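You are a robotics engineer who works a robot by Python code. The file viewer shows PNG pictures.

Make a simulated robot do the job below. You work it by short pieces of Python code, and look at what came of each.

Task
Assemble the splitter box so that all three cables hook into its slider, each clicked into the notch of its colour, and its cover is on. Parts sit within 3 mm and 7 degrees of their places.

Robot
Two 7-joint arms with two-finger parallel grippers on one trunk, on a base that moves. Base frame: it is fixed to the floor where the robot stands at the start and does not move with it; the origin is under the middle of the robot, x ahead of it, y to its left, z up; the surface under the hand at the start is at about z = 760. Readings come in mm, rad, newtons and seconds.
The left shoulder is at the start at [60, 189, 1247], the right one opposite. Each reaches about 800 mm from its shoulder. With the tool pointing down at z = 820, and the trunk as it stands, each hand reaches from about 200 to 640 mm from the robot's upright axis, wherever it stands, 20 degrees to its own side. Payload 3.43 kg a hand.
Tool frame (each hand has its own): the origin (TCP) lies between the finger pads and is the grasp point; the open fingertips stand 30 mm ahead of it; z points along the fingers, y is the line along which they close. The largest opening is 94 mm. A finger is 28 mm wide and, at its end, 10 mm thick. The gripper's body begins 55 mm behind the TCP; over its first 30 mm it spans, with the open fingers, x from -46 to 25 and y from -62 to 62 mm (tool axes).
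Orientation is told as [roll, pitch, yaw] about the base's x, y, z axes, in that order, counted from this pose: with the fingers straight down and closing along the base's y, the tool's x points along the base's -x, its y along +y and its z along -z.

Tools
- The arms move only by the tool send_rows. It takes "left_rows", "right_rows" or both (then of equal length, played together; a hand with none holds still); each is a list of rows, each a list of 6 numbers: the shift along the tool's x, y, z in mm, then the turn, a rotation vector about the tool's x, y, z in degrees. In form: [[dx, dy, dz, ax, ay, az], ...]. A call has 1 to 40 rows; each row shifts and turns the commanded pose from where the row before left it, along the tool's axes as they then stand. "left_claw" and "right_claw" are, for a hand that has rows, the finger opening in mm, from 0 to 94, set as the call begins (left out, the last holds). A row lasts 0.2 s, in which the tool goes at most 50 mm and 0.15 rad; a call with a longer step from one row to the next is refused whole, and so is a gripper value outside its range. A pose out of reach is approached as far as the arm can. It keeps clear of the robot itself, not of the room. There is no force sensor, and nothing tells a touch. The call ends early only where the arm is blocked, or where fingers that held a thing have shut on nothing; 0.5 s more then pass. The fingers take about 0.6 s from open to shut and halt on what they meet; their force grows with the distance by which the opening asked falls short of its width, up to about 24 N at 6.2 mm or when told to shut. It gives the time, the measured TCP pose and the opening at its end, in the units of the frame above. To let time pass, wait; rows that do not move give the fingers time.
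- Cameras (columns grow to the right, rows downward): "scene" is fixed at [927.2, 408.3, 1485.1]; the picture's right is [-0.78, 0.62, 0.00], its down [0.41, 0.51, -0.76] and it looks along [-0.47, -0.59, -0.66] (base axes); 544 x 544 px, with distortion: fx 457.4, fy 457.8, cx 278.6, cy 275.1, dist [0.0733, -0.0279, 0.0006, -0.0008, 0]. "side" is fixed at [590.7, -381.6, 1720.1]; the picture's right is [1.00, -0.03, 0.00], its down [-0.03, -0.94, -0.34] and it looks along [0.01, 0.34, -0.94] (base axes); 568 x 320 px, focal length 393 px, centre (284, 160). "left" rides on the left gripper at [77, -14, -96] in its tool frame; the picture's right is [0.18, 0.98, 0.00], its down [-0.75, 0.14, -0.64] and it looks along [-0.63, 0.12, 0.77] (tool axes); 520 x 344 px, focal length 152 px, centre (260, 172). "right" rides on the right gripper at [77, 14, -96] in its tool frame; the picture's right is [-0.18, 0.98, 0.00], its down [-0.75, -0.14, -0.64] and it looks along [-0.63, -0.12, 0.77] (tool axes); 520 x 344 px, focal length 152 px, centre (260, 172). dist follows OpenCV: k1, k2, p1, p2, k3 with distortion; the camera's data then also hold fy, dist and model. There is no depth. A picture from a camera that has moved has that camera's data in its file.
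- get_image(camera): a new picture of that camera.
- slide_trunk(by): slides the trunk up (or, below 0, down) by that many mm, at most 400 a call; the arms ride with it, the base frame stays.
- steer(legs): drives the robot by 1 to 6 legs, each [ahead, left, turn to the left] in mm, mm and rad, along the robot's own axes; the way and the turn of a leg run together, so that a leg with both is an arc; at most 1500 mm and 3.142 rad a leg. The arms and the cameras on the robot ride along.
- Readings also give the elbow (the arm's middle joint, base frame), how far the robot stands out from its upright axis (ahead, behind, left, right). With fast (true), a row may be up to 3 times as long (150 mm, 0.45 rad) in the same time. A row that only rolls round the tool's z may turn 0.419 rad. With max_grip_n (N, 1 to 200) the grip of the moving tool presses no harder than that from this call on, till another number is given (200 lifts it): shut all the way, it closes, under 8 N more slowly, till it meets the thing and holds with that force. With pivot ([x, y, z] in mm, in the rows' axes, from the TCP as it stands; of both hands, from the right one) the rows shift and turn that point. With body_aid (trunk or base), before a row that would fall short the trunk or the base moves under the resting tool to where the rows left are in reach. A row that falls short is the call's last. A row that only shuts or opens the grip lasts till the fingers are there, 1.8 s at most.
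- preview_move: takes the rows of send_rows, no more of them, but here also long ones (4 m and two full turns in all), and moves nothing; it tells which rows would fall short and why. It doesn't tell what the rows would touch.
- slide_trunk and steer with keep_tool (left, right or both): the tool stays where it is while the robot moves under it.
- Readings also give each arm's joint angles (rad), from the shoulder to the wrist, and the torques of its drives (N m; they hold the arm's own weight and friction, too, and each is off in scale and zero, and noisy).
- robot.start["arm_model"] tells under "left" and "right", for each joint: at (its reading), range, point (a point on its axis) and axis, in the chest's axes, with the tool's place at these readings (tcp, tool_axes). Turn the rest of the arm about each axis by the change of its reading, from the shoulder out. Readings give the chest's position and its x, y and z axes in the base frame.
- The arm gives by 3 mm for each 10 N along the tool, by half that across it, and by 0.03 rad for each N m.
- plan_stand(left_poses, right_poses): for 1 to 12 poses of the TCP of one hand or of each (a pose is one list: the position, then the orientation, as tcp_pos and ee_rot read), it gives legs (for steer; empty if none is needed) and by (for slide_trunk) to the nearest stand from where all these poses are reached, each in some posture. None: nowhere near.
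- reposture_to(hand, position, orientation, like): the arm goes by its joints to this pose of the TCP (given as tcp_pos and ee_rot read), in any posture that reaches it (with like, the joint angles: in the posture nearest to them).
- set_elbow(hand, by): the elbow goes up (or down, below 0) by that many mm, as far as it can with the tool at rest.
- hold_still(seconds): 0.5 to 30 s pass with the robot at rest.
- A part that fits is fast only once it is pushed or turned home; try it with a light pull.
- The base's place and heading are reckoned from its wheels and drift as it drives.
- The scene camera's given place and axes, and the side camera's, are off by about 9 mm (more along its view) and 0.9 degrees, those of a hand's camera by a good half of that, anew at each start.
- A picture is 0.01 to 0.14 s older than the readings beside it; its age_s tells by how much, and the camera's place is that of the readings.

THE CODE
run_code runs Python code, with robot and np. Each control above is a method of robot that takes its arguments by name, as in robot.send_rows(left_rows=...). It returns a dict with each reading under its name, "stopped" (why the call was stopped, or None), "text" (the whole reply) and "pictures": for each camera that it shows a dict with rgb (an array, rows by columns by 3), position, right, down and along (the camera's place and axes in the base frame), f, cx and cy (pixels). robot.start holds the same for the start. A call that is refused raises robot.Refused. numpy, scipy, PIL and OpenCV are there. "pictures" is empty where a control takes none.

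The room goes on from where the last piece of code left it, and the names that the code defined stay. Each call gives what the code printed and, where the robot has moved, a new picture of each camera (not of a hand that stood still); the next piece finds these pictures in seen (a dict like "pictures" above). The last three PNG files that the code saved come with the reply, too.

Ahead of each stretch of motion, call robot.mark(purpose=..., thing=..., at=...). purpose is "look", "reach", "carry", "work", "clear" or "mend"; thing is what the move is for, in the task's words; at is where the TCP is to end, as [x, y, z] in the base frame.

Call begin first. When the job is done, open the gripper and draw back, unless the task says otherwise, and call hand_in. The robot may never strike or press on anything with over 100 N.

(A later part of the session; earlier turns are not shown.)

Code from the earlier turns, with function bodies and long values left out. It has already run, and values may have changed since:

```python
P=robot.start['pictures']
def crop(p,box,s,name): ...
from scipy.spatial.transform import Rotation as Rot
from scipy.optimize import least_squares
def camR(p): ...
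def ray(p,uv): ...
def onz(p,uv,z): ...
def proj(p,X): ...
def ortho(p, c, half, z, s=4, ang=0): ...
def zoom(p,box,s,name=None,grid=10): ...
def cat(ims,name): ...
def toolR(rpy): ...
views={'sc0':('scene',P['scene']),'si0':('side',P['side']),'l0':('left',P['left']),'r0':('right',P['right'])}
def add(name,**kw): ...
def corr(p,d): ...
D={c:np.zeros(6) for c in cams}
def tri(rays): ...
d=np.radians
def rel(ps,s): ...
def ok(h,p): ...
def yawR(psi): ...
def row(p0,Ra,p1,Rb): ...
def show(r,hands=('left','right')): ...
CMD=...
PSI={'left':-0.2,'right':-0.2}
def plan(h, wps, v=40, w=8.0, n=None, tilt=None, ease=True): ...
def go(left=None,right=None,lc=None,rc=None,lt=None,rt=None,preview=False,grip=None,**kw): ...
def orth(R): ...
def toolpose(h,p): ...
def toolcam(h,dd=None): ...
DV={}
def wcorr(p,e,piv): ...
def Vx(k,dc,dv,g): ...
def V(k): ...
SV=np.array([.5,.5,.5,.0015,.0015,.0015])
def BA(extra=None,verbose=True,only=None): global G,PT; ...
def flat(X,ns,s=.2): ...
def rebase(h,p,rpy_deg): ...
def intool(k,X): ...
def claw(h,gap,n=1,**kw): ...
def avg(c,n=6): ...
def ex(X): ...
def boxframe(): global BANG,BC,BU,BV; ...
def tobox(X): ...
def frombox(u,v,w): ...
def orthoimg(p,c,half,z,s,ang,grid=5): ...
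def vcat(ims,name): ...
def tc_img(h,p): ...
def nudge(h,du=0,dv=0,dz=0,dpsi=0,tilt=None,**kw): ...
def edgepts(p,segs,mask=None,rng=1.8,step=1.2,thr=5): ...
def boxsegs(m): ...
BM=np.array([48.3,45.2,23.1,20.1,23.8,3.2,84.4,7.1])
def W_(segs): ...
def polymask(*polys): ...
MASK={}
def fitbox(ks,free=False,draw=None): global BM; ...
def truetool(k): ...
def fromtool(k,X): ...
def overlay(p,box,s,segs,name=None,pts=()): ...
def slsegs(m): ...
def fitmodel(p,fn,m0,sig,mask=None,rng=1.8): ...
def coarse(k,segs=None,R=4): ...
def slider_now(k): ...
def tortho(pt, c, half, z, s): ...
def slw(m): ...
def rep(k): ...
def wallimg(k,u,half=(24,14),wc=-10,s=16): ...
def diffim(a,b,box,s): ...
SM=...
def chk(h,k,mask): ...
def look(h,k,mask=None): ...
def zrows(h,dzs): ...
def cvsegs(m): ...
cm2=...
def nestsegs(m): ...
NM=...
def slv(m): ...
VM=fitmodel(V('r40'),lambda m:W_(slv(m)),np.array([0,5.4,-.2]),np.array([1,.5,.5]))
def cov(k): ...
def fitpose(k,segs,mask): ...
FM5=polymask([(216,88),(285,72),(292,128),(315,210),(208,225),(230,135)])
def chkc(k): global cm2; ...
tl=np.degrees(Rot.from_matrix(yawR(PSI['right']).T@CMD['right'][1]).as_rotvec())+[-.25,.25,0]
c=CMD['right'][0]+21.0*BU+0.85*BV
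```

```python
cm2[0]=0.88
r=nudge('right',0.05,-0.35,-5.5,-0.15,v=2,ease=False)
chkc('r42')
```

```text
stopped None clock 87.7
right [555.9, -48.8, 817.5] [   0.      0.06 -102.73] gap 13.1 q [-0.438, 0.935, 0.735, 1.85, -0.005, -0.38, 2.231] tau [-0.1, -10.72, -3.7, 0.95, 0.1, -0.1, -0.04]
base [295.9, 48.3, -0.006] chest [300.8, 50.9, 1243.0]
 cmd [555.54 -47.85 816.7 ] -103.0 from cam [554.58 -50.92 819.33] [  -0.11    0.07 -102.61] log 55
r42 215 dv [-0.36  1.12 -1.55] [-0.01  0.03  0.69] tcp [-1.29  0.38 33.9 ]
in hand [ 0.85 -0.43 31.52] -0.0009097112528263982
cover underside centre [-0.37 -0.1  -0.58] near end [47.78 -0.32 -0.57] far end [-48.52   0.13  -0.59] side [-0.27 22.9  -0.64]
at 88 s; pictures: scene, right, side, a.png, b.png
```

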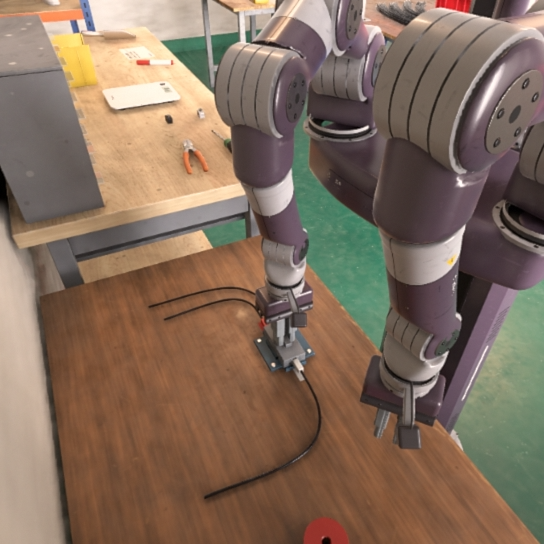

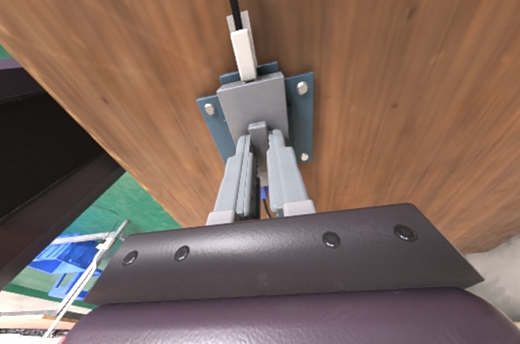

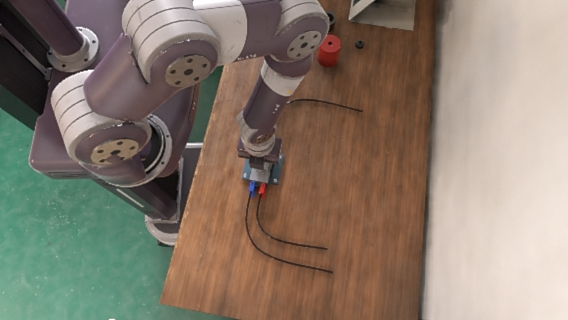

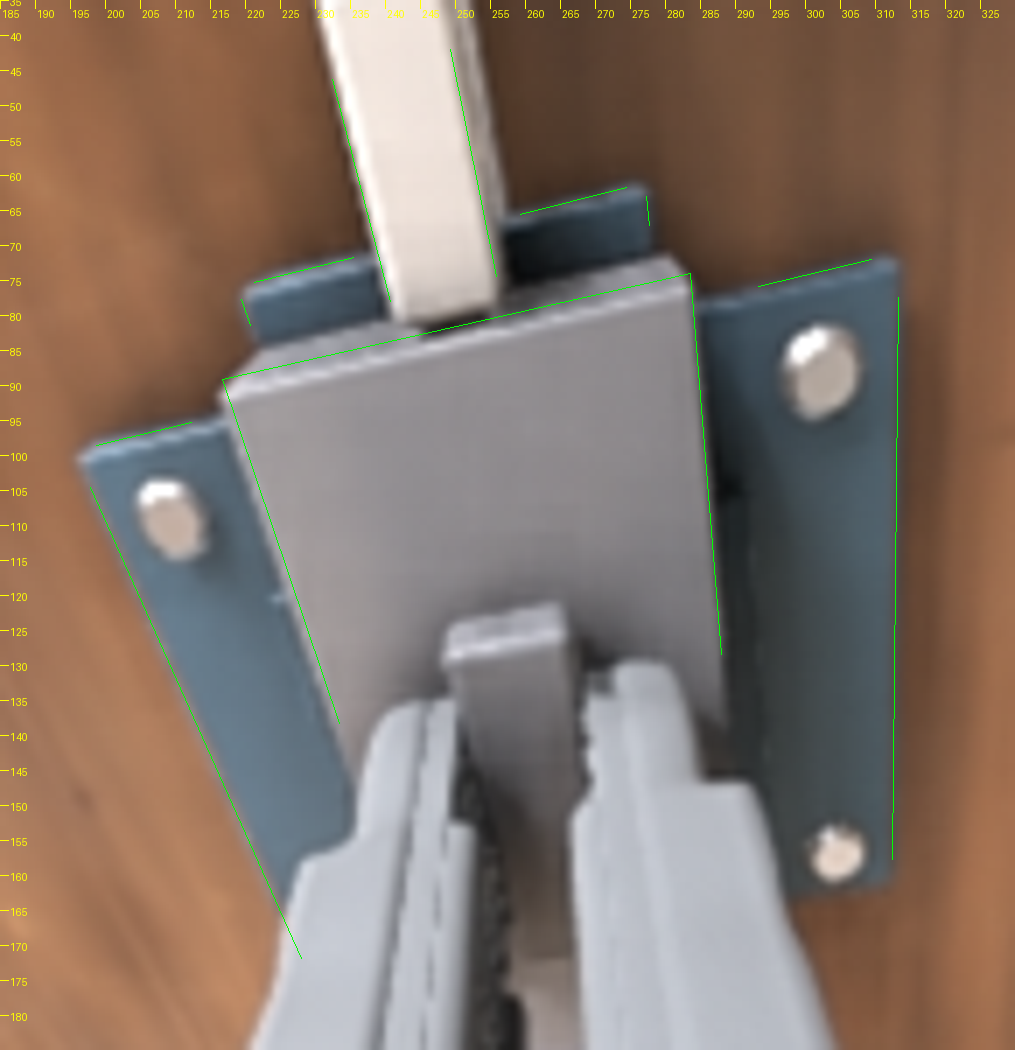

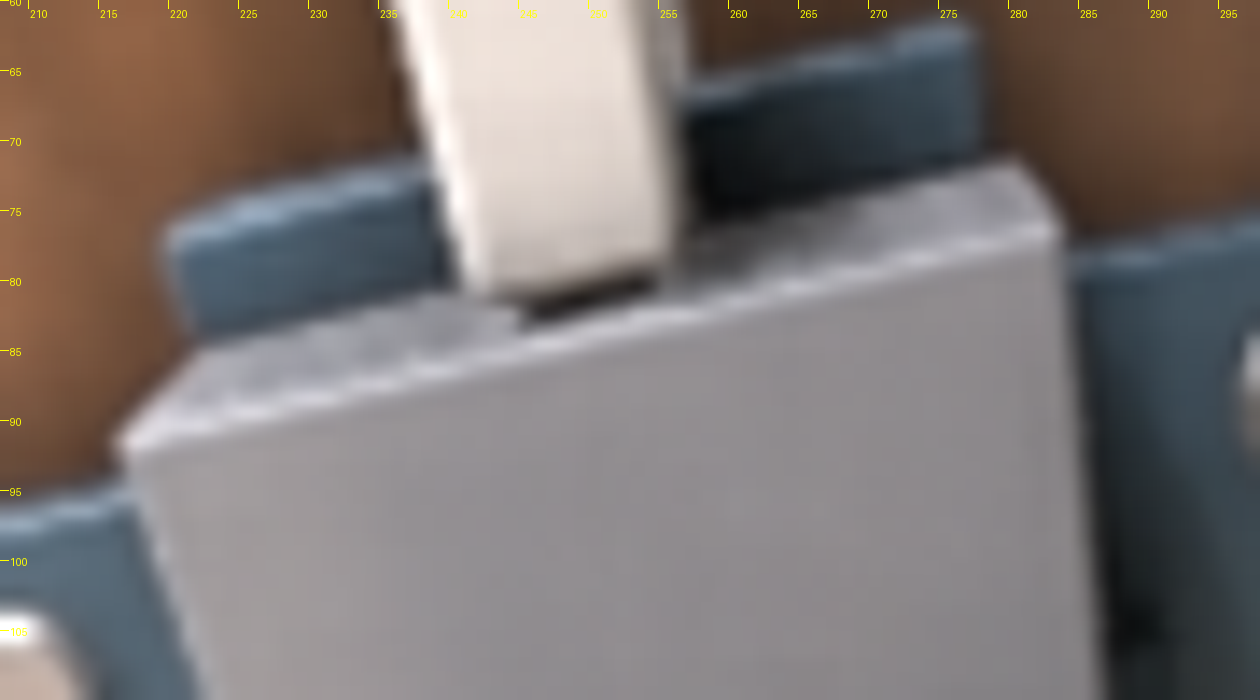

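```python
robot.mark(purpose='work',thing='cover',at=[555,-50,817])
r=nudge('right',0.15,0,-6,0,v=2,ease=False)
chkc('r43')
cat([zoom(avg('left'),(305,170,385,230),10),zoom(avg('scene'),(245,315,325,390),8)],'c.png')
```

```text
stopped None clock 88.7
right [555.8, -48.8, 817.4] [  -0.11    0.06 -102.73] gap 13.1 q [-0.436, 0.937, 0.733, 1.847, -0.009, -0.377, 2.232] tau [0.57, -6.04, -2.59, -1.17, 0.21, -0.16, -0.04]
base [295.9, 48.3, -0.006] chest [300.6, 49.2, 1242.8]
 cmd [555.57 -47.7  810.7 ] -103.0 from cam [554.51 -50.87 819.21] [  -0.15    0.1  -102.62] log 56
r43 215 dv [-0.32  1.05 -1.81] [-0.    0.04  0.73] tcp [-1.32  0.39 33.52]
in hand [ 0.82 -0.41 31.58] 0.04824110372461223
cover underside centre [-0.39 -0.13 -0.96] near end [47.76 -0.38 -0.93] far end [-48.54   0.12  -0.99] side [-0.27 22.87 -1.04]
at 89 s; pictures: scene, side, a.png, b.png, c.png
```

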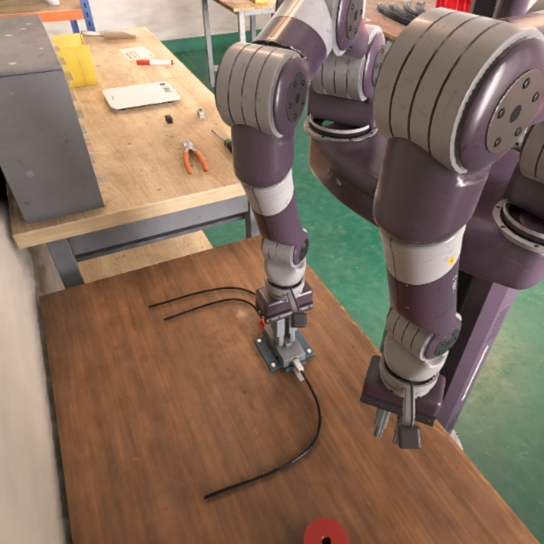

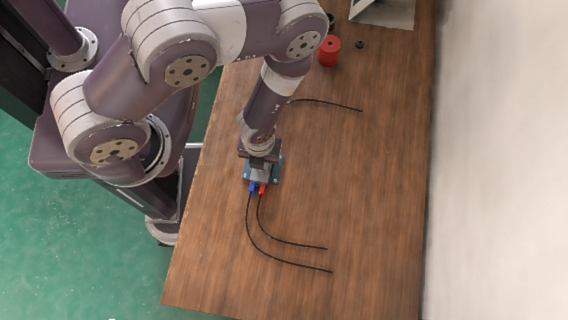

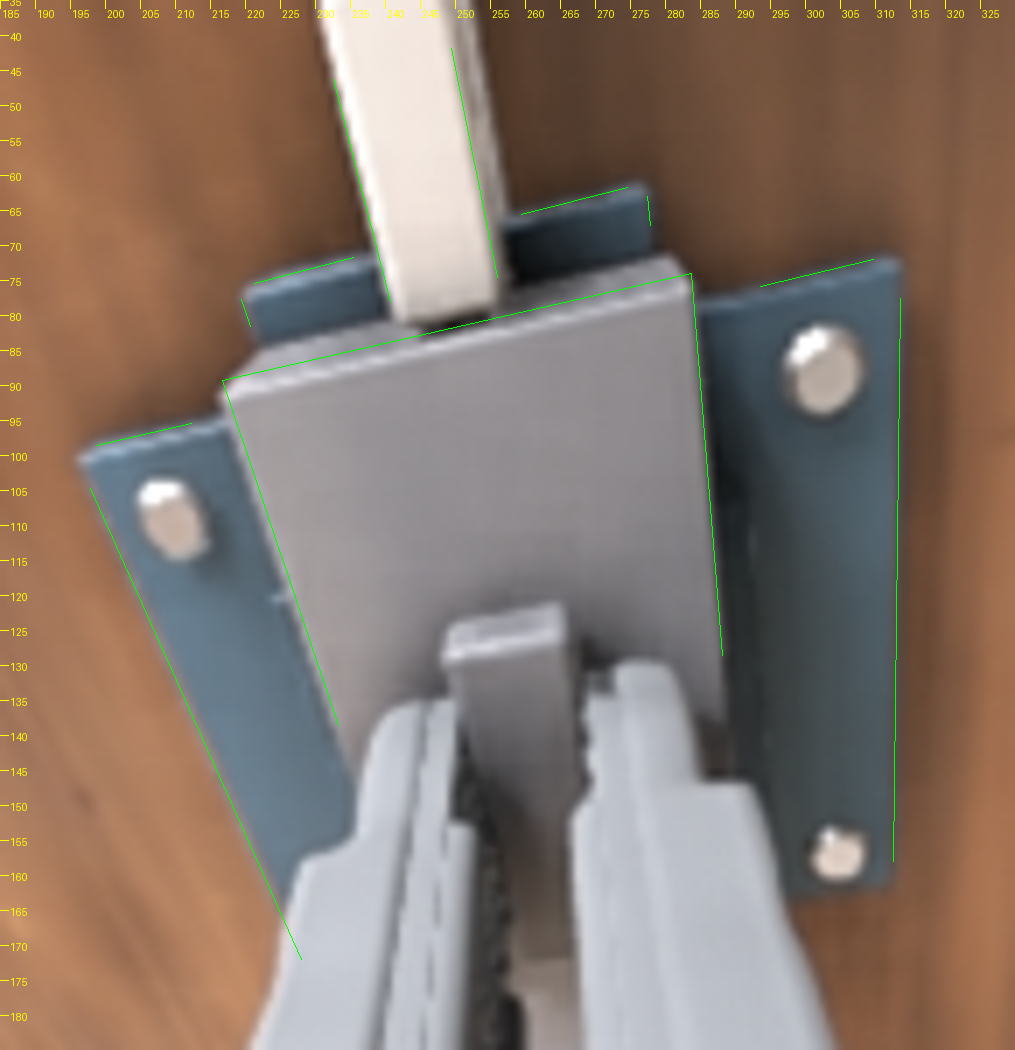

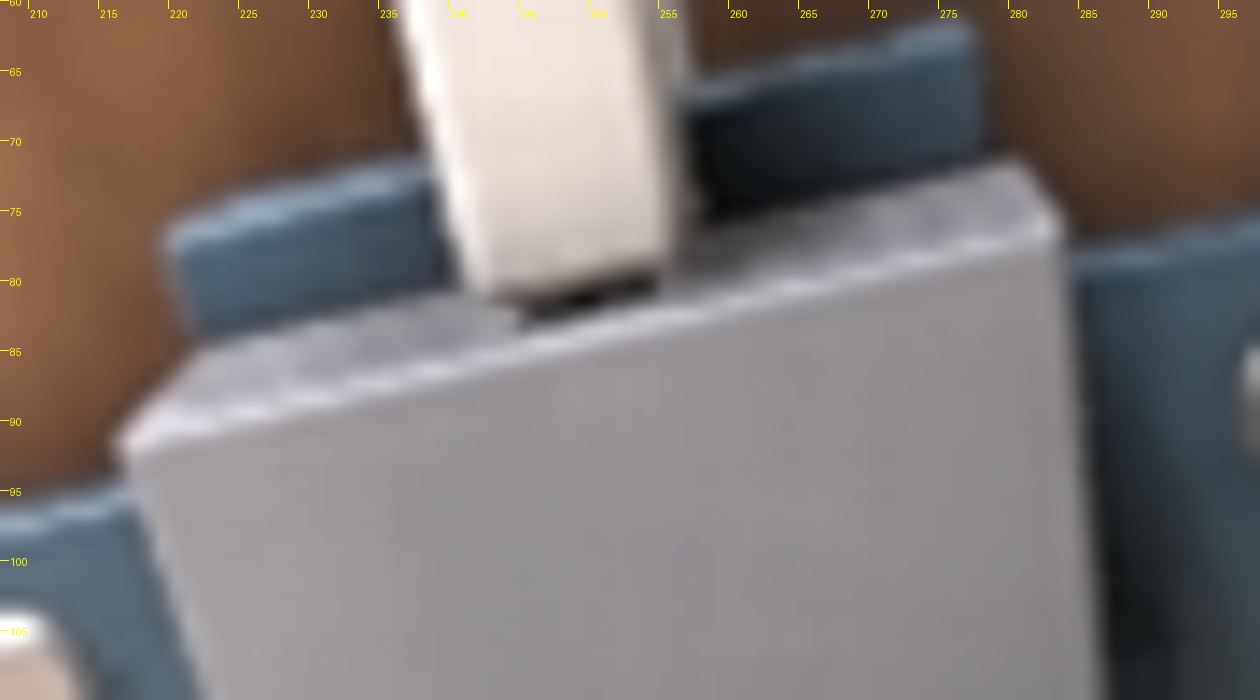

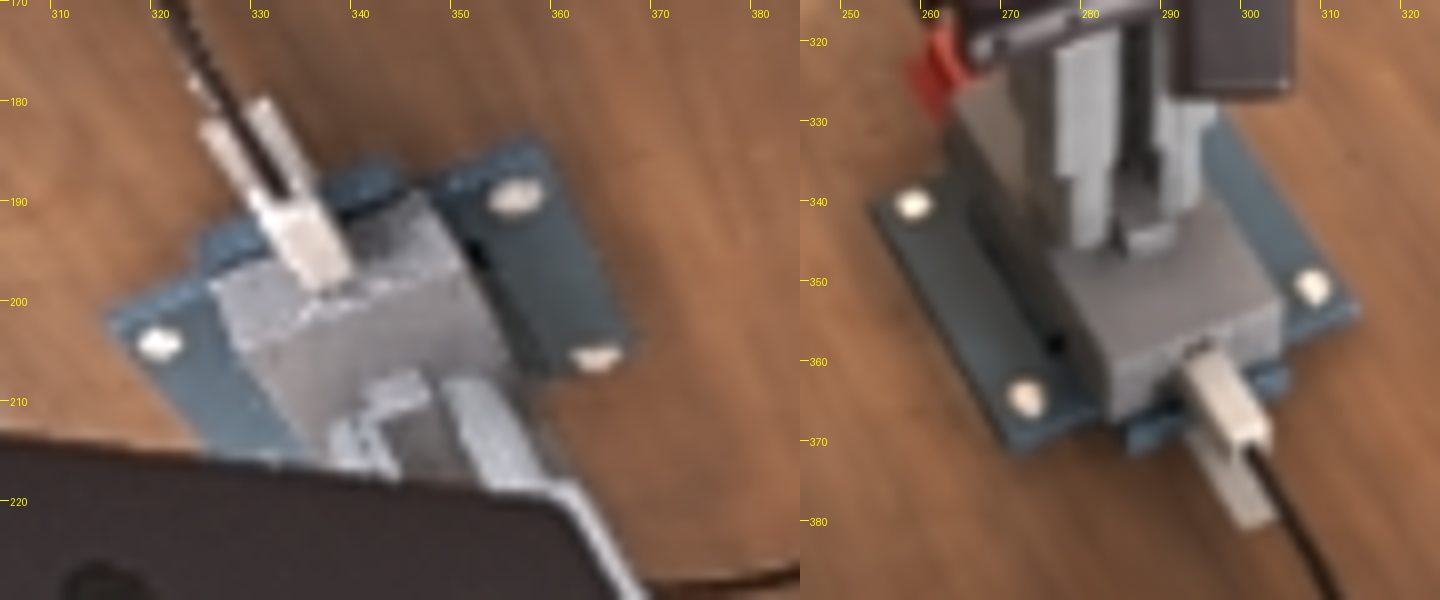

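```python
L0=avg('left')
r=zrows('right',[3,3,2.6])
chkc('r44')
diffim(views['r43'][1],views['r44'][1],(180,10,330,170),7).save('b.png')
L1=avg('left'); cat([zoom(L1,(305,170,385,230),10),diffim(L0,L1,(305,170,385,230),10)],'c.png')
```

```text
stopped None clock 89.5
right [556.0, -48.9, 817.6] [  -0.17    0.23 -102.62] gap 13.1 q [-0.435, 0.932, 0.735, 1.85, -0.014, -0.379, 2.236] tau [1.18, -11.57, -4.09, 1.41, 0.15, -0.09, 0.11]
base [295.9, 48.3, -0.006] chest [299.6, 48.9, 1242.6]
cmd [555.57 -47.7  819.3 ]
r44 215 dv [-0.42  0.68 -0.17] [-0.    0.11  0.75] tcp [-1.44  0.5  33.82]
in hand [ 0.82 -0.41 31.53] 0.03479415733366759
cover underside centre [-0.44 -0.07 -0.66] near end [47.71 -0.32 -0.53] far end [-48.59   0.19  -0.79] side [-0.32 22.93 -0.78]
at 90 s; pictures: scene, side, a.png, b.png, c.png
```

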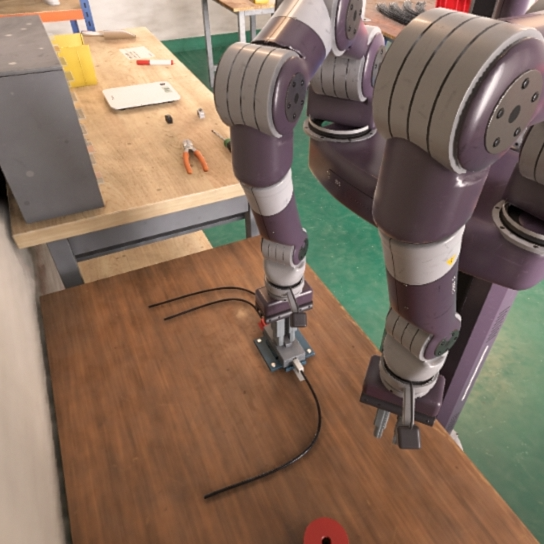

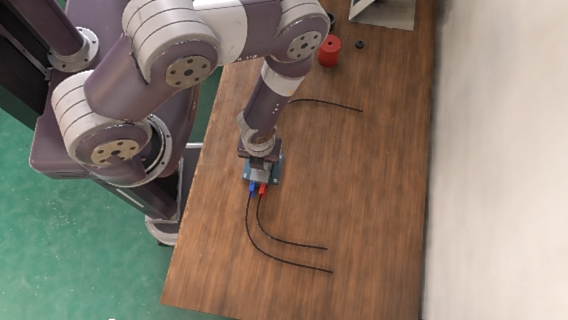

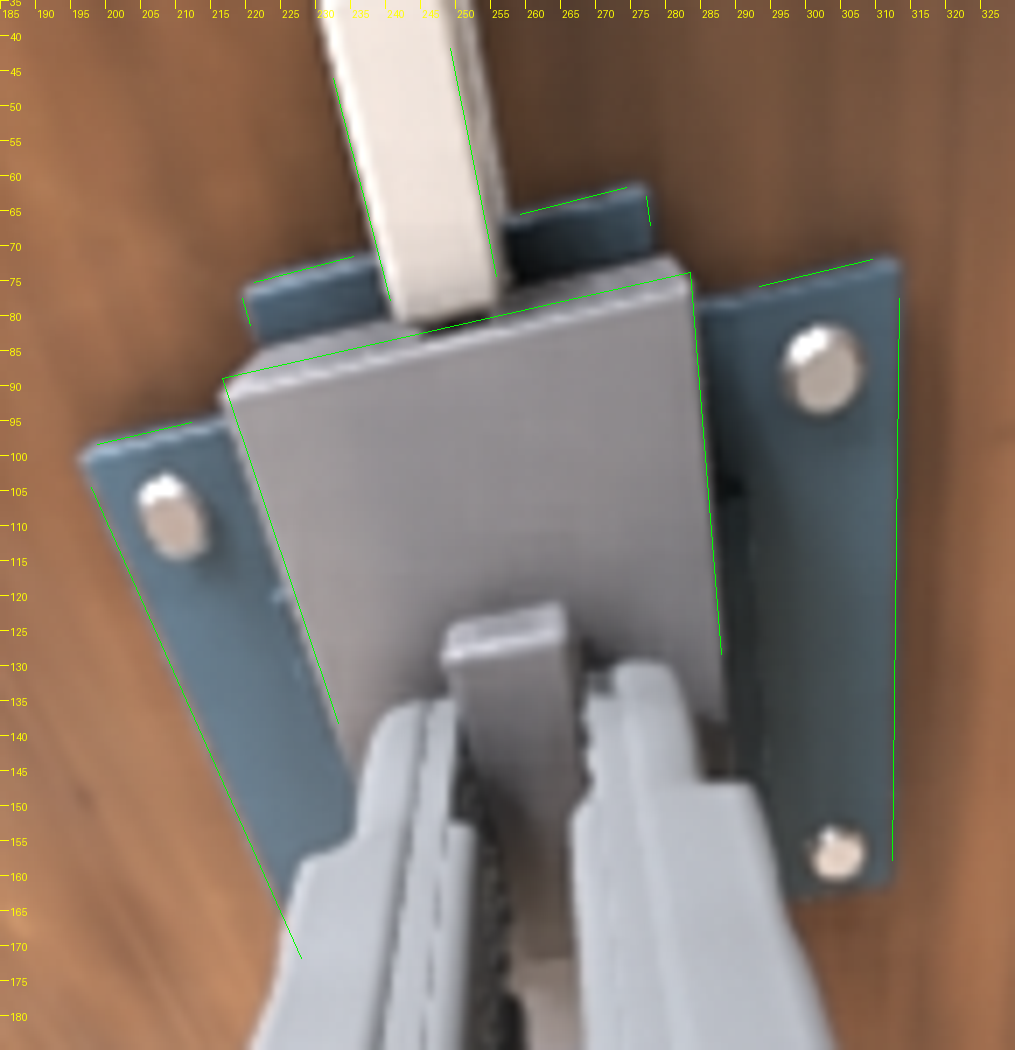

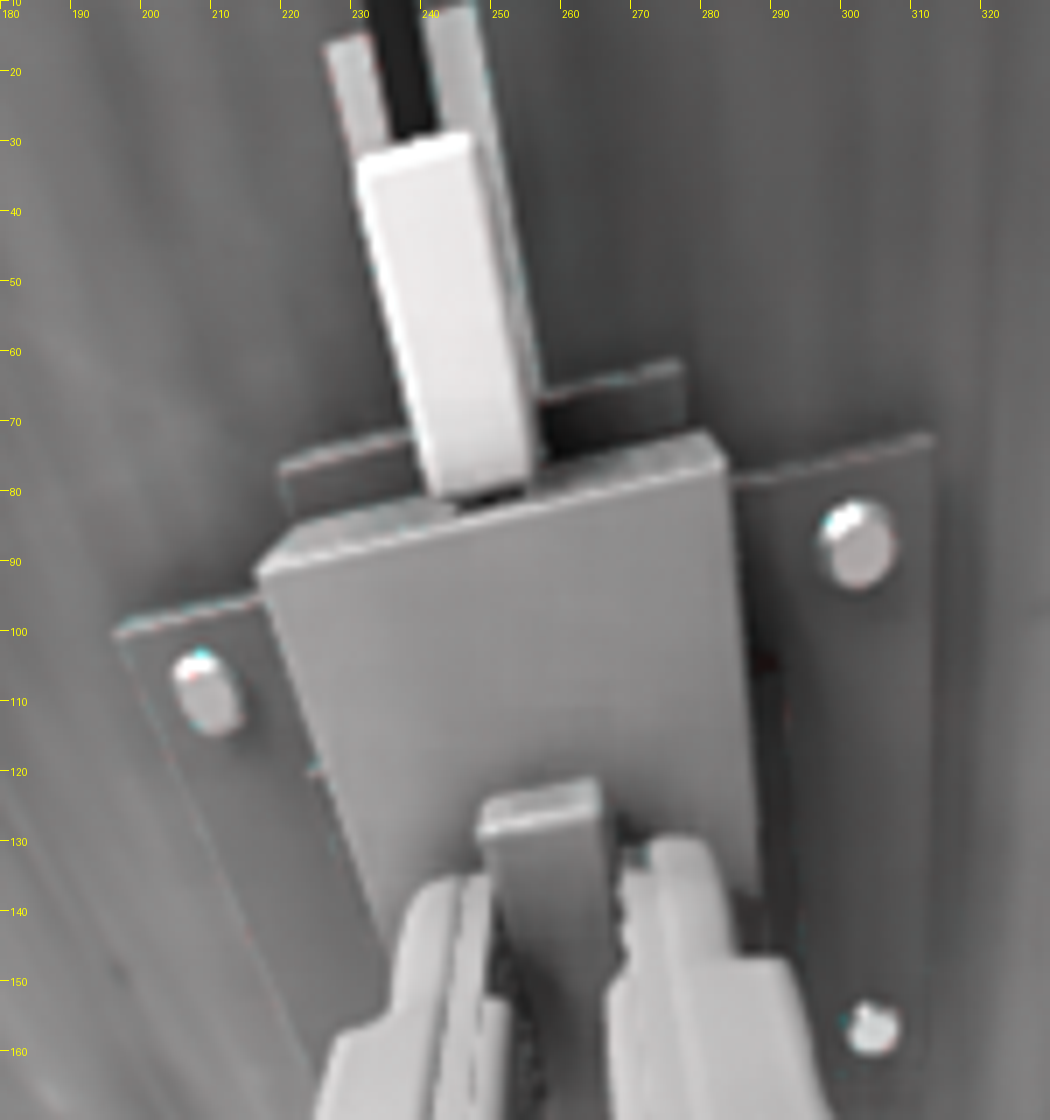

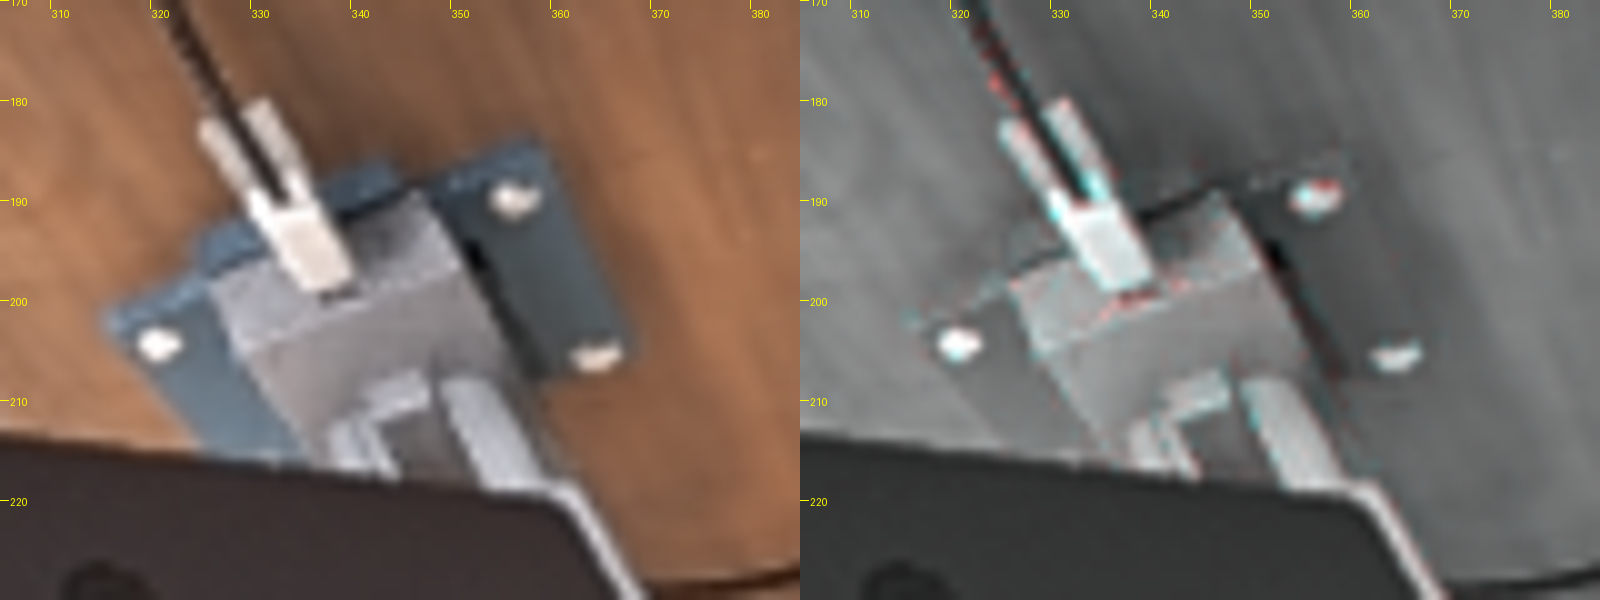

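```python
r=zrows('right',[1.8])
chkc('r45')
diffim(views['r43'][1],views['r45'][1],(180,10,330,200),6).save('b.png')
L2=avg('left'); cat([zoom(L2,(305,170,385,230),10),diffim(L1,L2,(305,170,385,230),10)],'c.png')
```

```text
stopped None clock 90.2
right [554.3, -48.4, 819.2] [  -0.11    0.11 -102.79] gap 13.1 q [-0.438, 0.923, 0.737, 1.859, -0.009, -0.379, 2.236] tau [0.33, -11.22, -4.35, 1.06, 0.4, -0.13, 0.09]
base [296.0, 48.3, -0.006] chest [299.6, 49.1, 1242.9]
cmd [555.57 -47.7  821.1 ]
r45 214 dv [-0.1   0.26 -1.47] [-0.01  0.09  0.63] tcp [-1.32  0.52 36.4 ]
in hand [ 0.87 -0.43 31.48] -0.04002643030834261
cover underside centre [-0.42  0.01  1.92] near end [47.73 -0.04  1.92] far end [-48.57   0.07   1.92] side [-0.39 23.01  1.84]
at 90 s; pictures: scene, side, a.png, b.png, c.png
```

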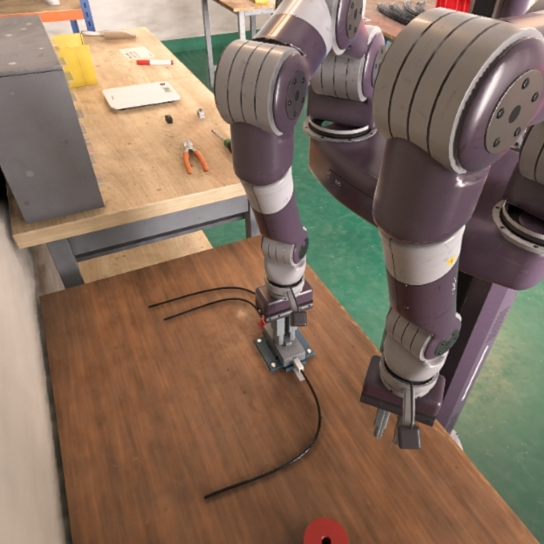

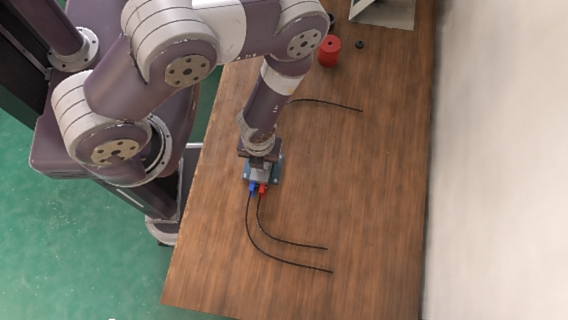

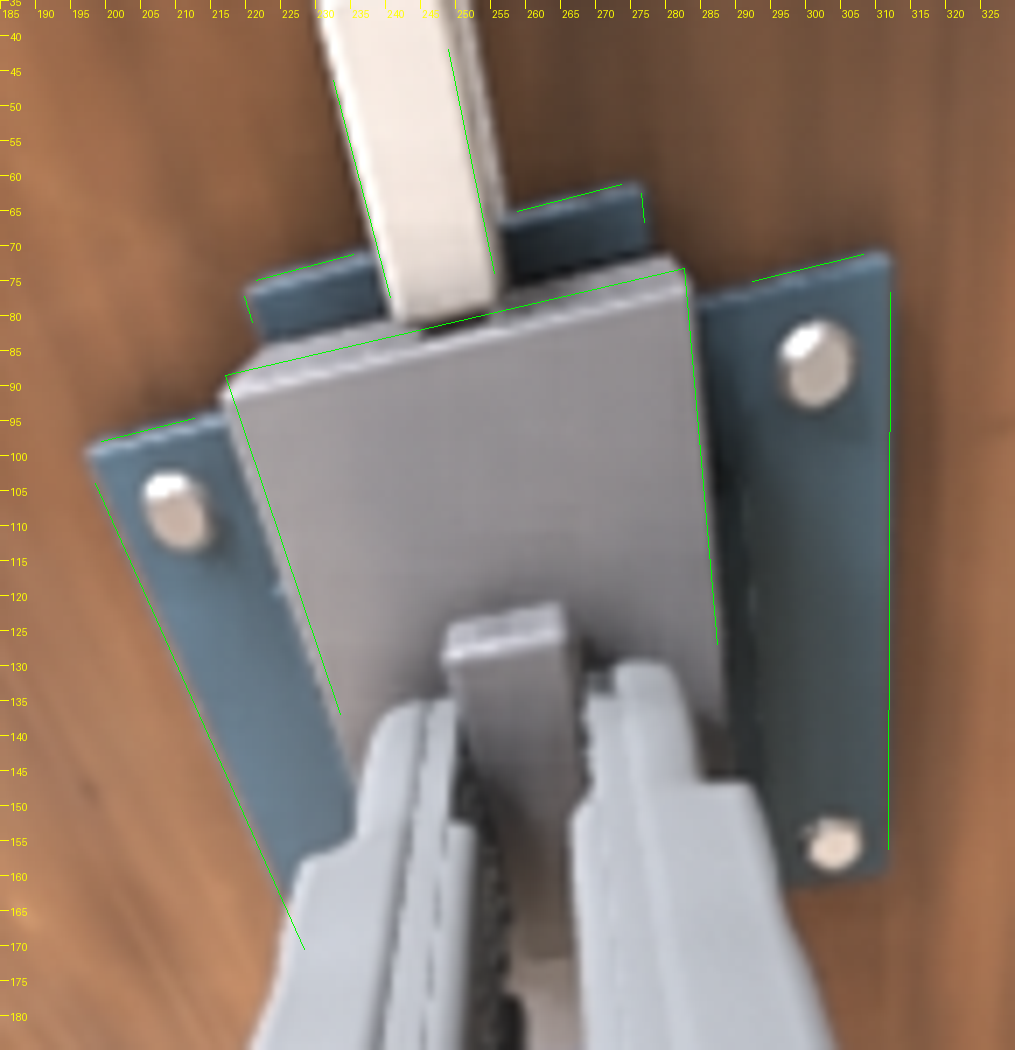

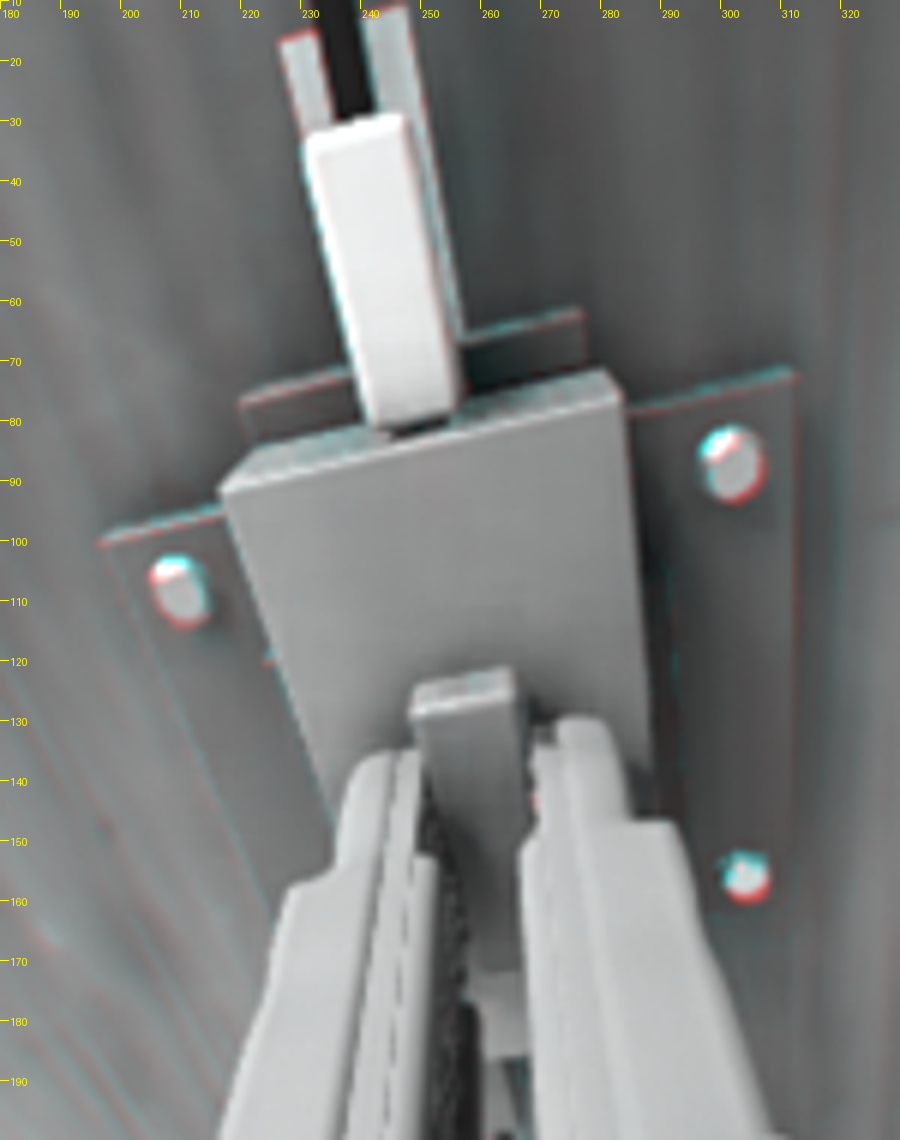

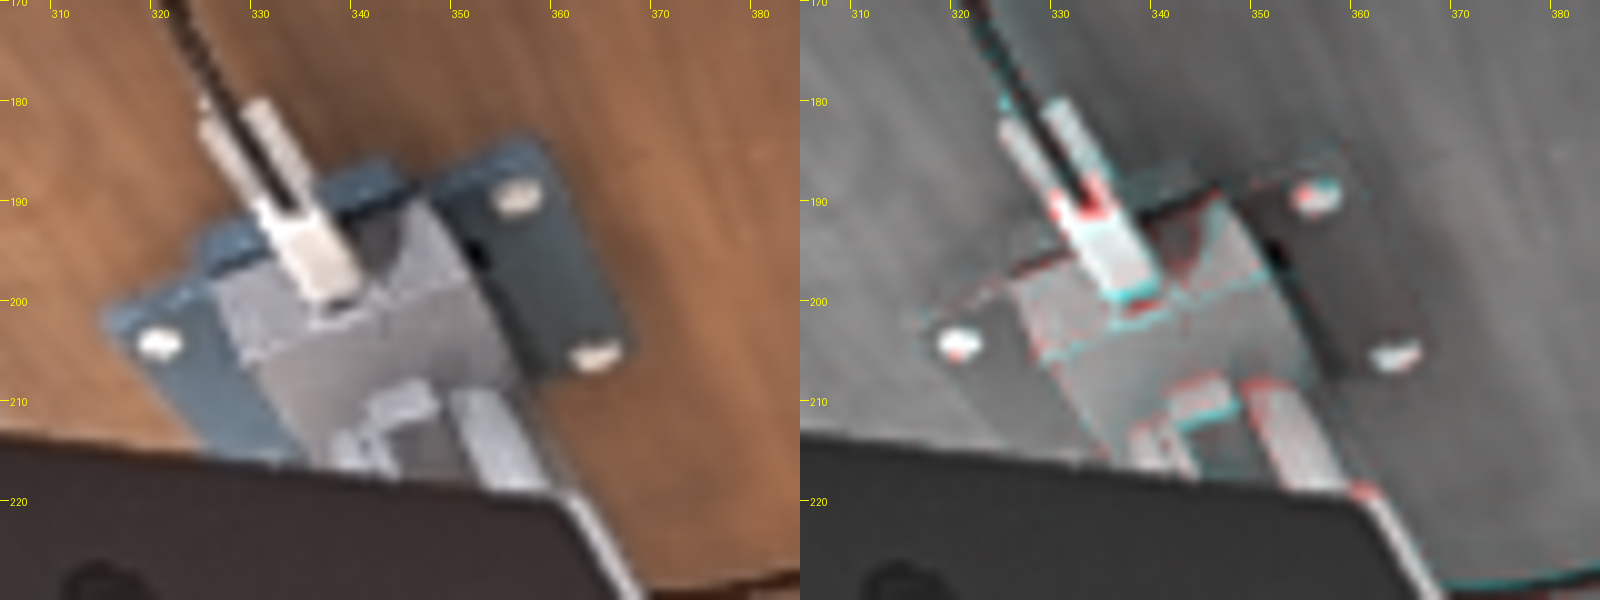

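```python
r=zrows('right',[-2,-2,-1.6])
chkc('r46')
diffim(views['r43'][1],views['r46'][1],(180,10,330,200),6).save('b.png')
```

```text
stopped None clock 91.0
right [554.4, -49.5, 816.7] [   0.06   -0.06 -102.96] gap 13.1 q [-0.442, 0.935, 0.737, 1.847, 0.0, -0.379, 2.232] tau [0.18, -9.31, -4.1, -0.71, 0.04, -0.27, 0.07]
base [295.9, 48.2, -0.006] chest [299.8, 48.6, 1242.4]
cmd [555.57 -47.7  815.5 ]
r46 215 dv [-2.12  0.17 -0.42] [-0.01 -0.07  0.78] tcp [-1.24  0.19 33.68]
in hand [ 0.84 -0.38 31.48] -0.13155276227467938
cover underside centre [-0.36 -0.19 -0.8 ] near end [47.79 -0.26 -0.84] far end [-48.51  -0.12  -0.76] side [-0.32 22.81 -0.79]
at 91 s; pictures: scene, side, a.png, b.png
```

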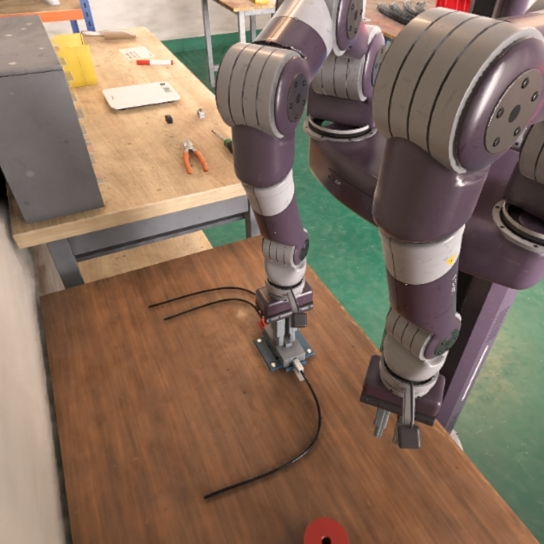

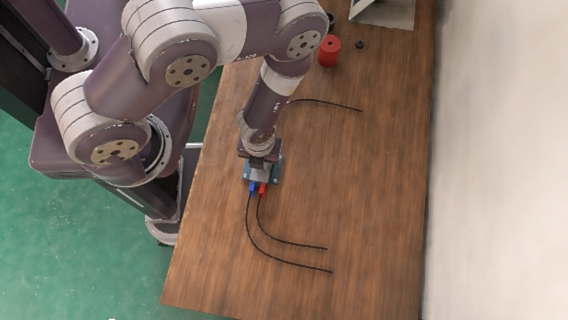

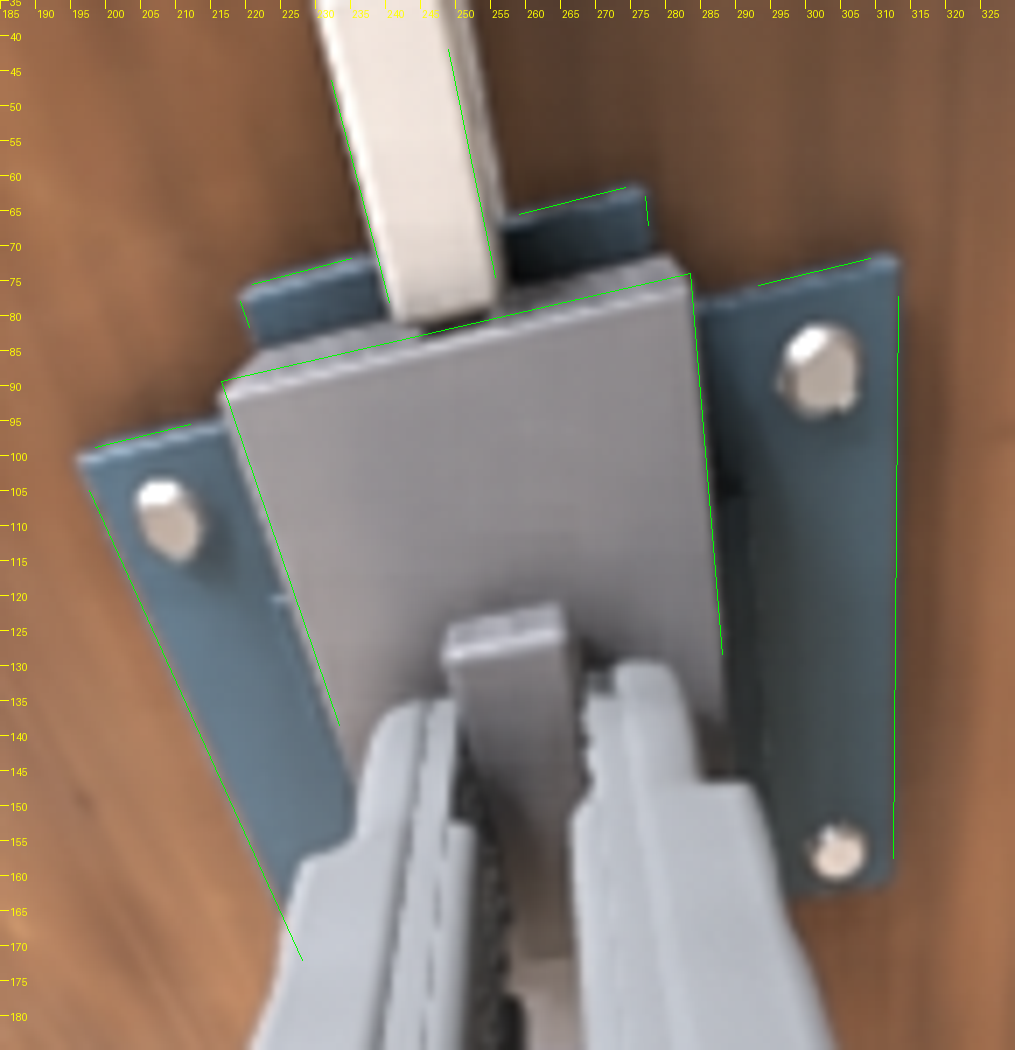

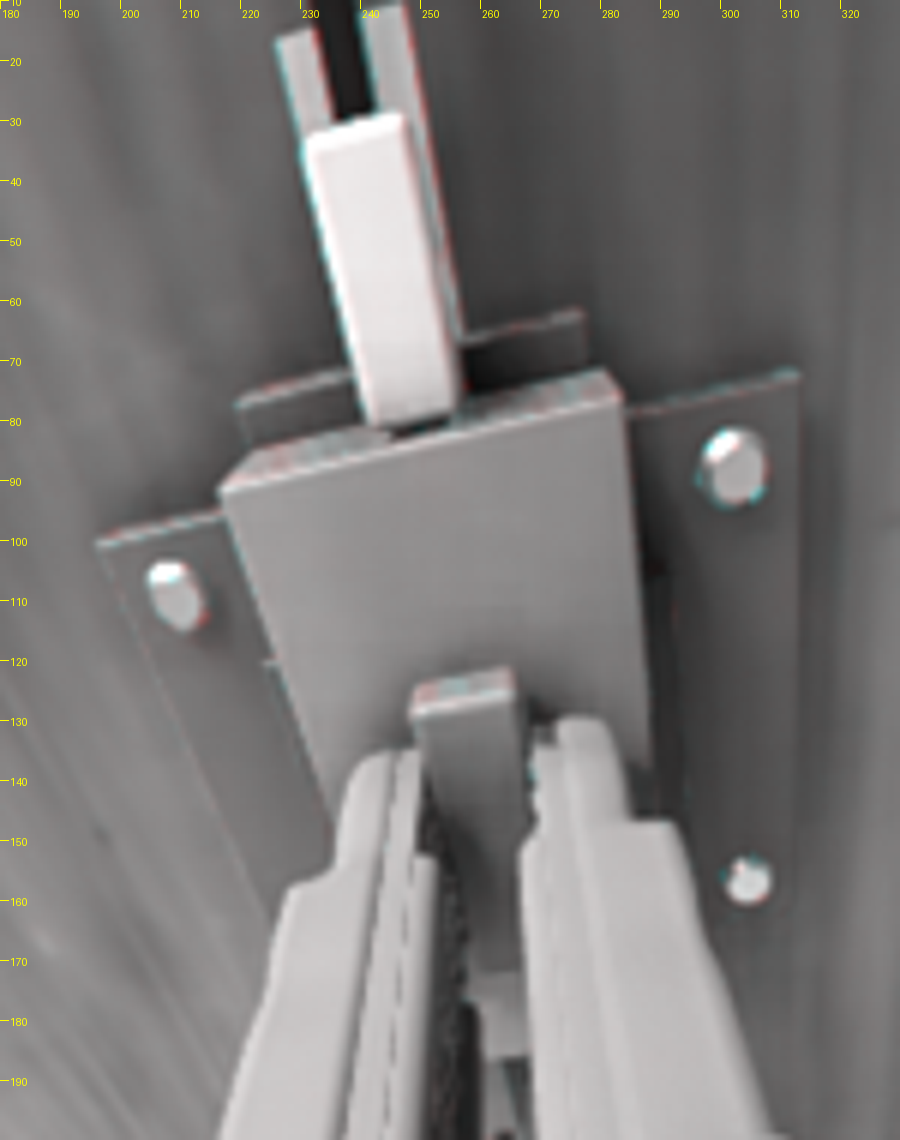

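```python
robot.mark(purpose='clear',thing='cover',at=[620,-130,940])
r=claw('right',40)
if r['right_finger_gap']>25:
    c=CMD['right'][0]
    r=go(right=[(c[0],c[1],855,PSI['right']),(620,-130,940,PSI['right'])],rc=70)
zoom(avg('right'),(90,0,290,130),7,'a.png')
cat([zoom(avg('scene'),(240,305,325,390),9),zoom(avg('left'),(305,170,385,230),10)],'b.png')
cat([diffim(P['scene'],avg('scene'),(0,0,544,544),1),diffim(P['side'],avg('side'),(150,0,450,320),2)],'c.png')
```

```text
stopped stopped in row 1 (right hand): the arm was blocked; the commanded pose is now the measured one clock 91.8
right [555.8, -49.8, 817.8] [  -0.17    0.   -102.85] gap 29.1 q [-0.438, 0.934, 0.735, 1.847, 0.002, -0.374, 2.229] tau [-0.12, -10.01, -3.93, 0.87, -0.04, -0.14, 0.01]
base [296.0, 48.3, -0.006] chest [300.1, 48.7, 1243.2]
 cmd [555.57 -47.7  815.5 ] -103.0 from cam [556.15 -50.21 817.8 ] [  -0.14   -0.05 -102.79] log 60
stopped None clock 93.4
right [619.9, -131.7, 940.7] [   0.      0.29 -102.73] gap 70.1 q [-0.033, 0.543, 0.564, 2.093, -0.058, -0.059, 1.88] tau [0.47, -9.83, -5.38, -1.13, -0.16, -0.03, 0.13]
base [295.9, 48.3, -0.006] chest [300.8, 49.2, 1242.7]
 cmd [ 620. -130.  940.] -103.0 from cam [ 619.22 -133.12  942.  ] [  -0.01    0.15 -102.65] log 61
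at 93 s; pictures: scene, right, side, a.png, b.png, c.png
```

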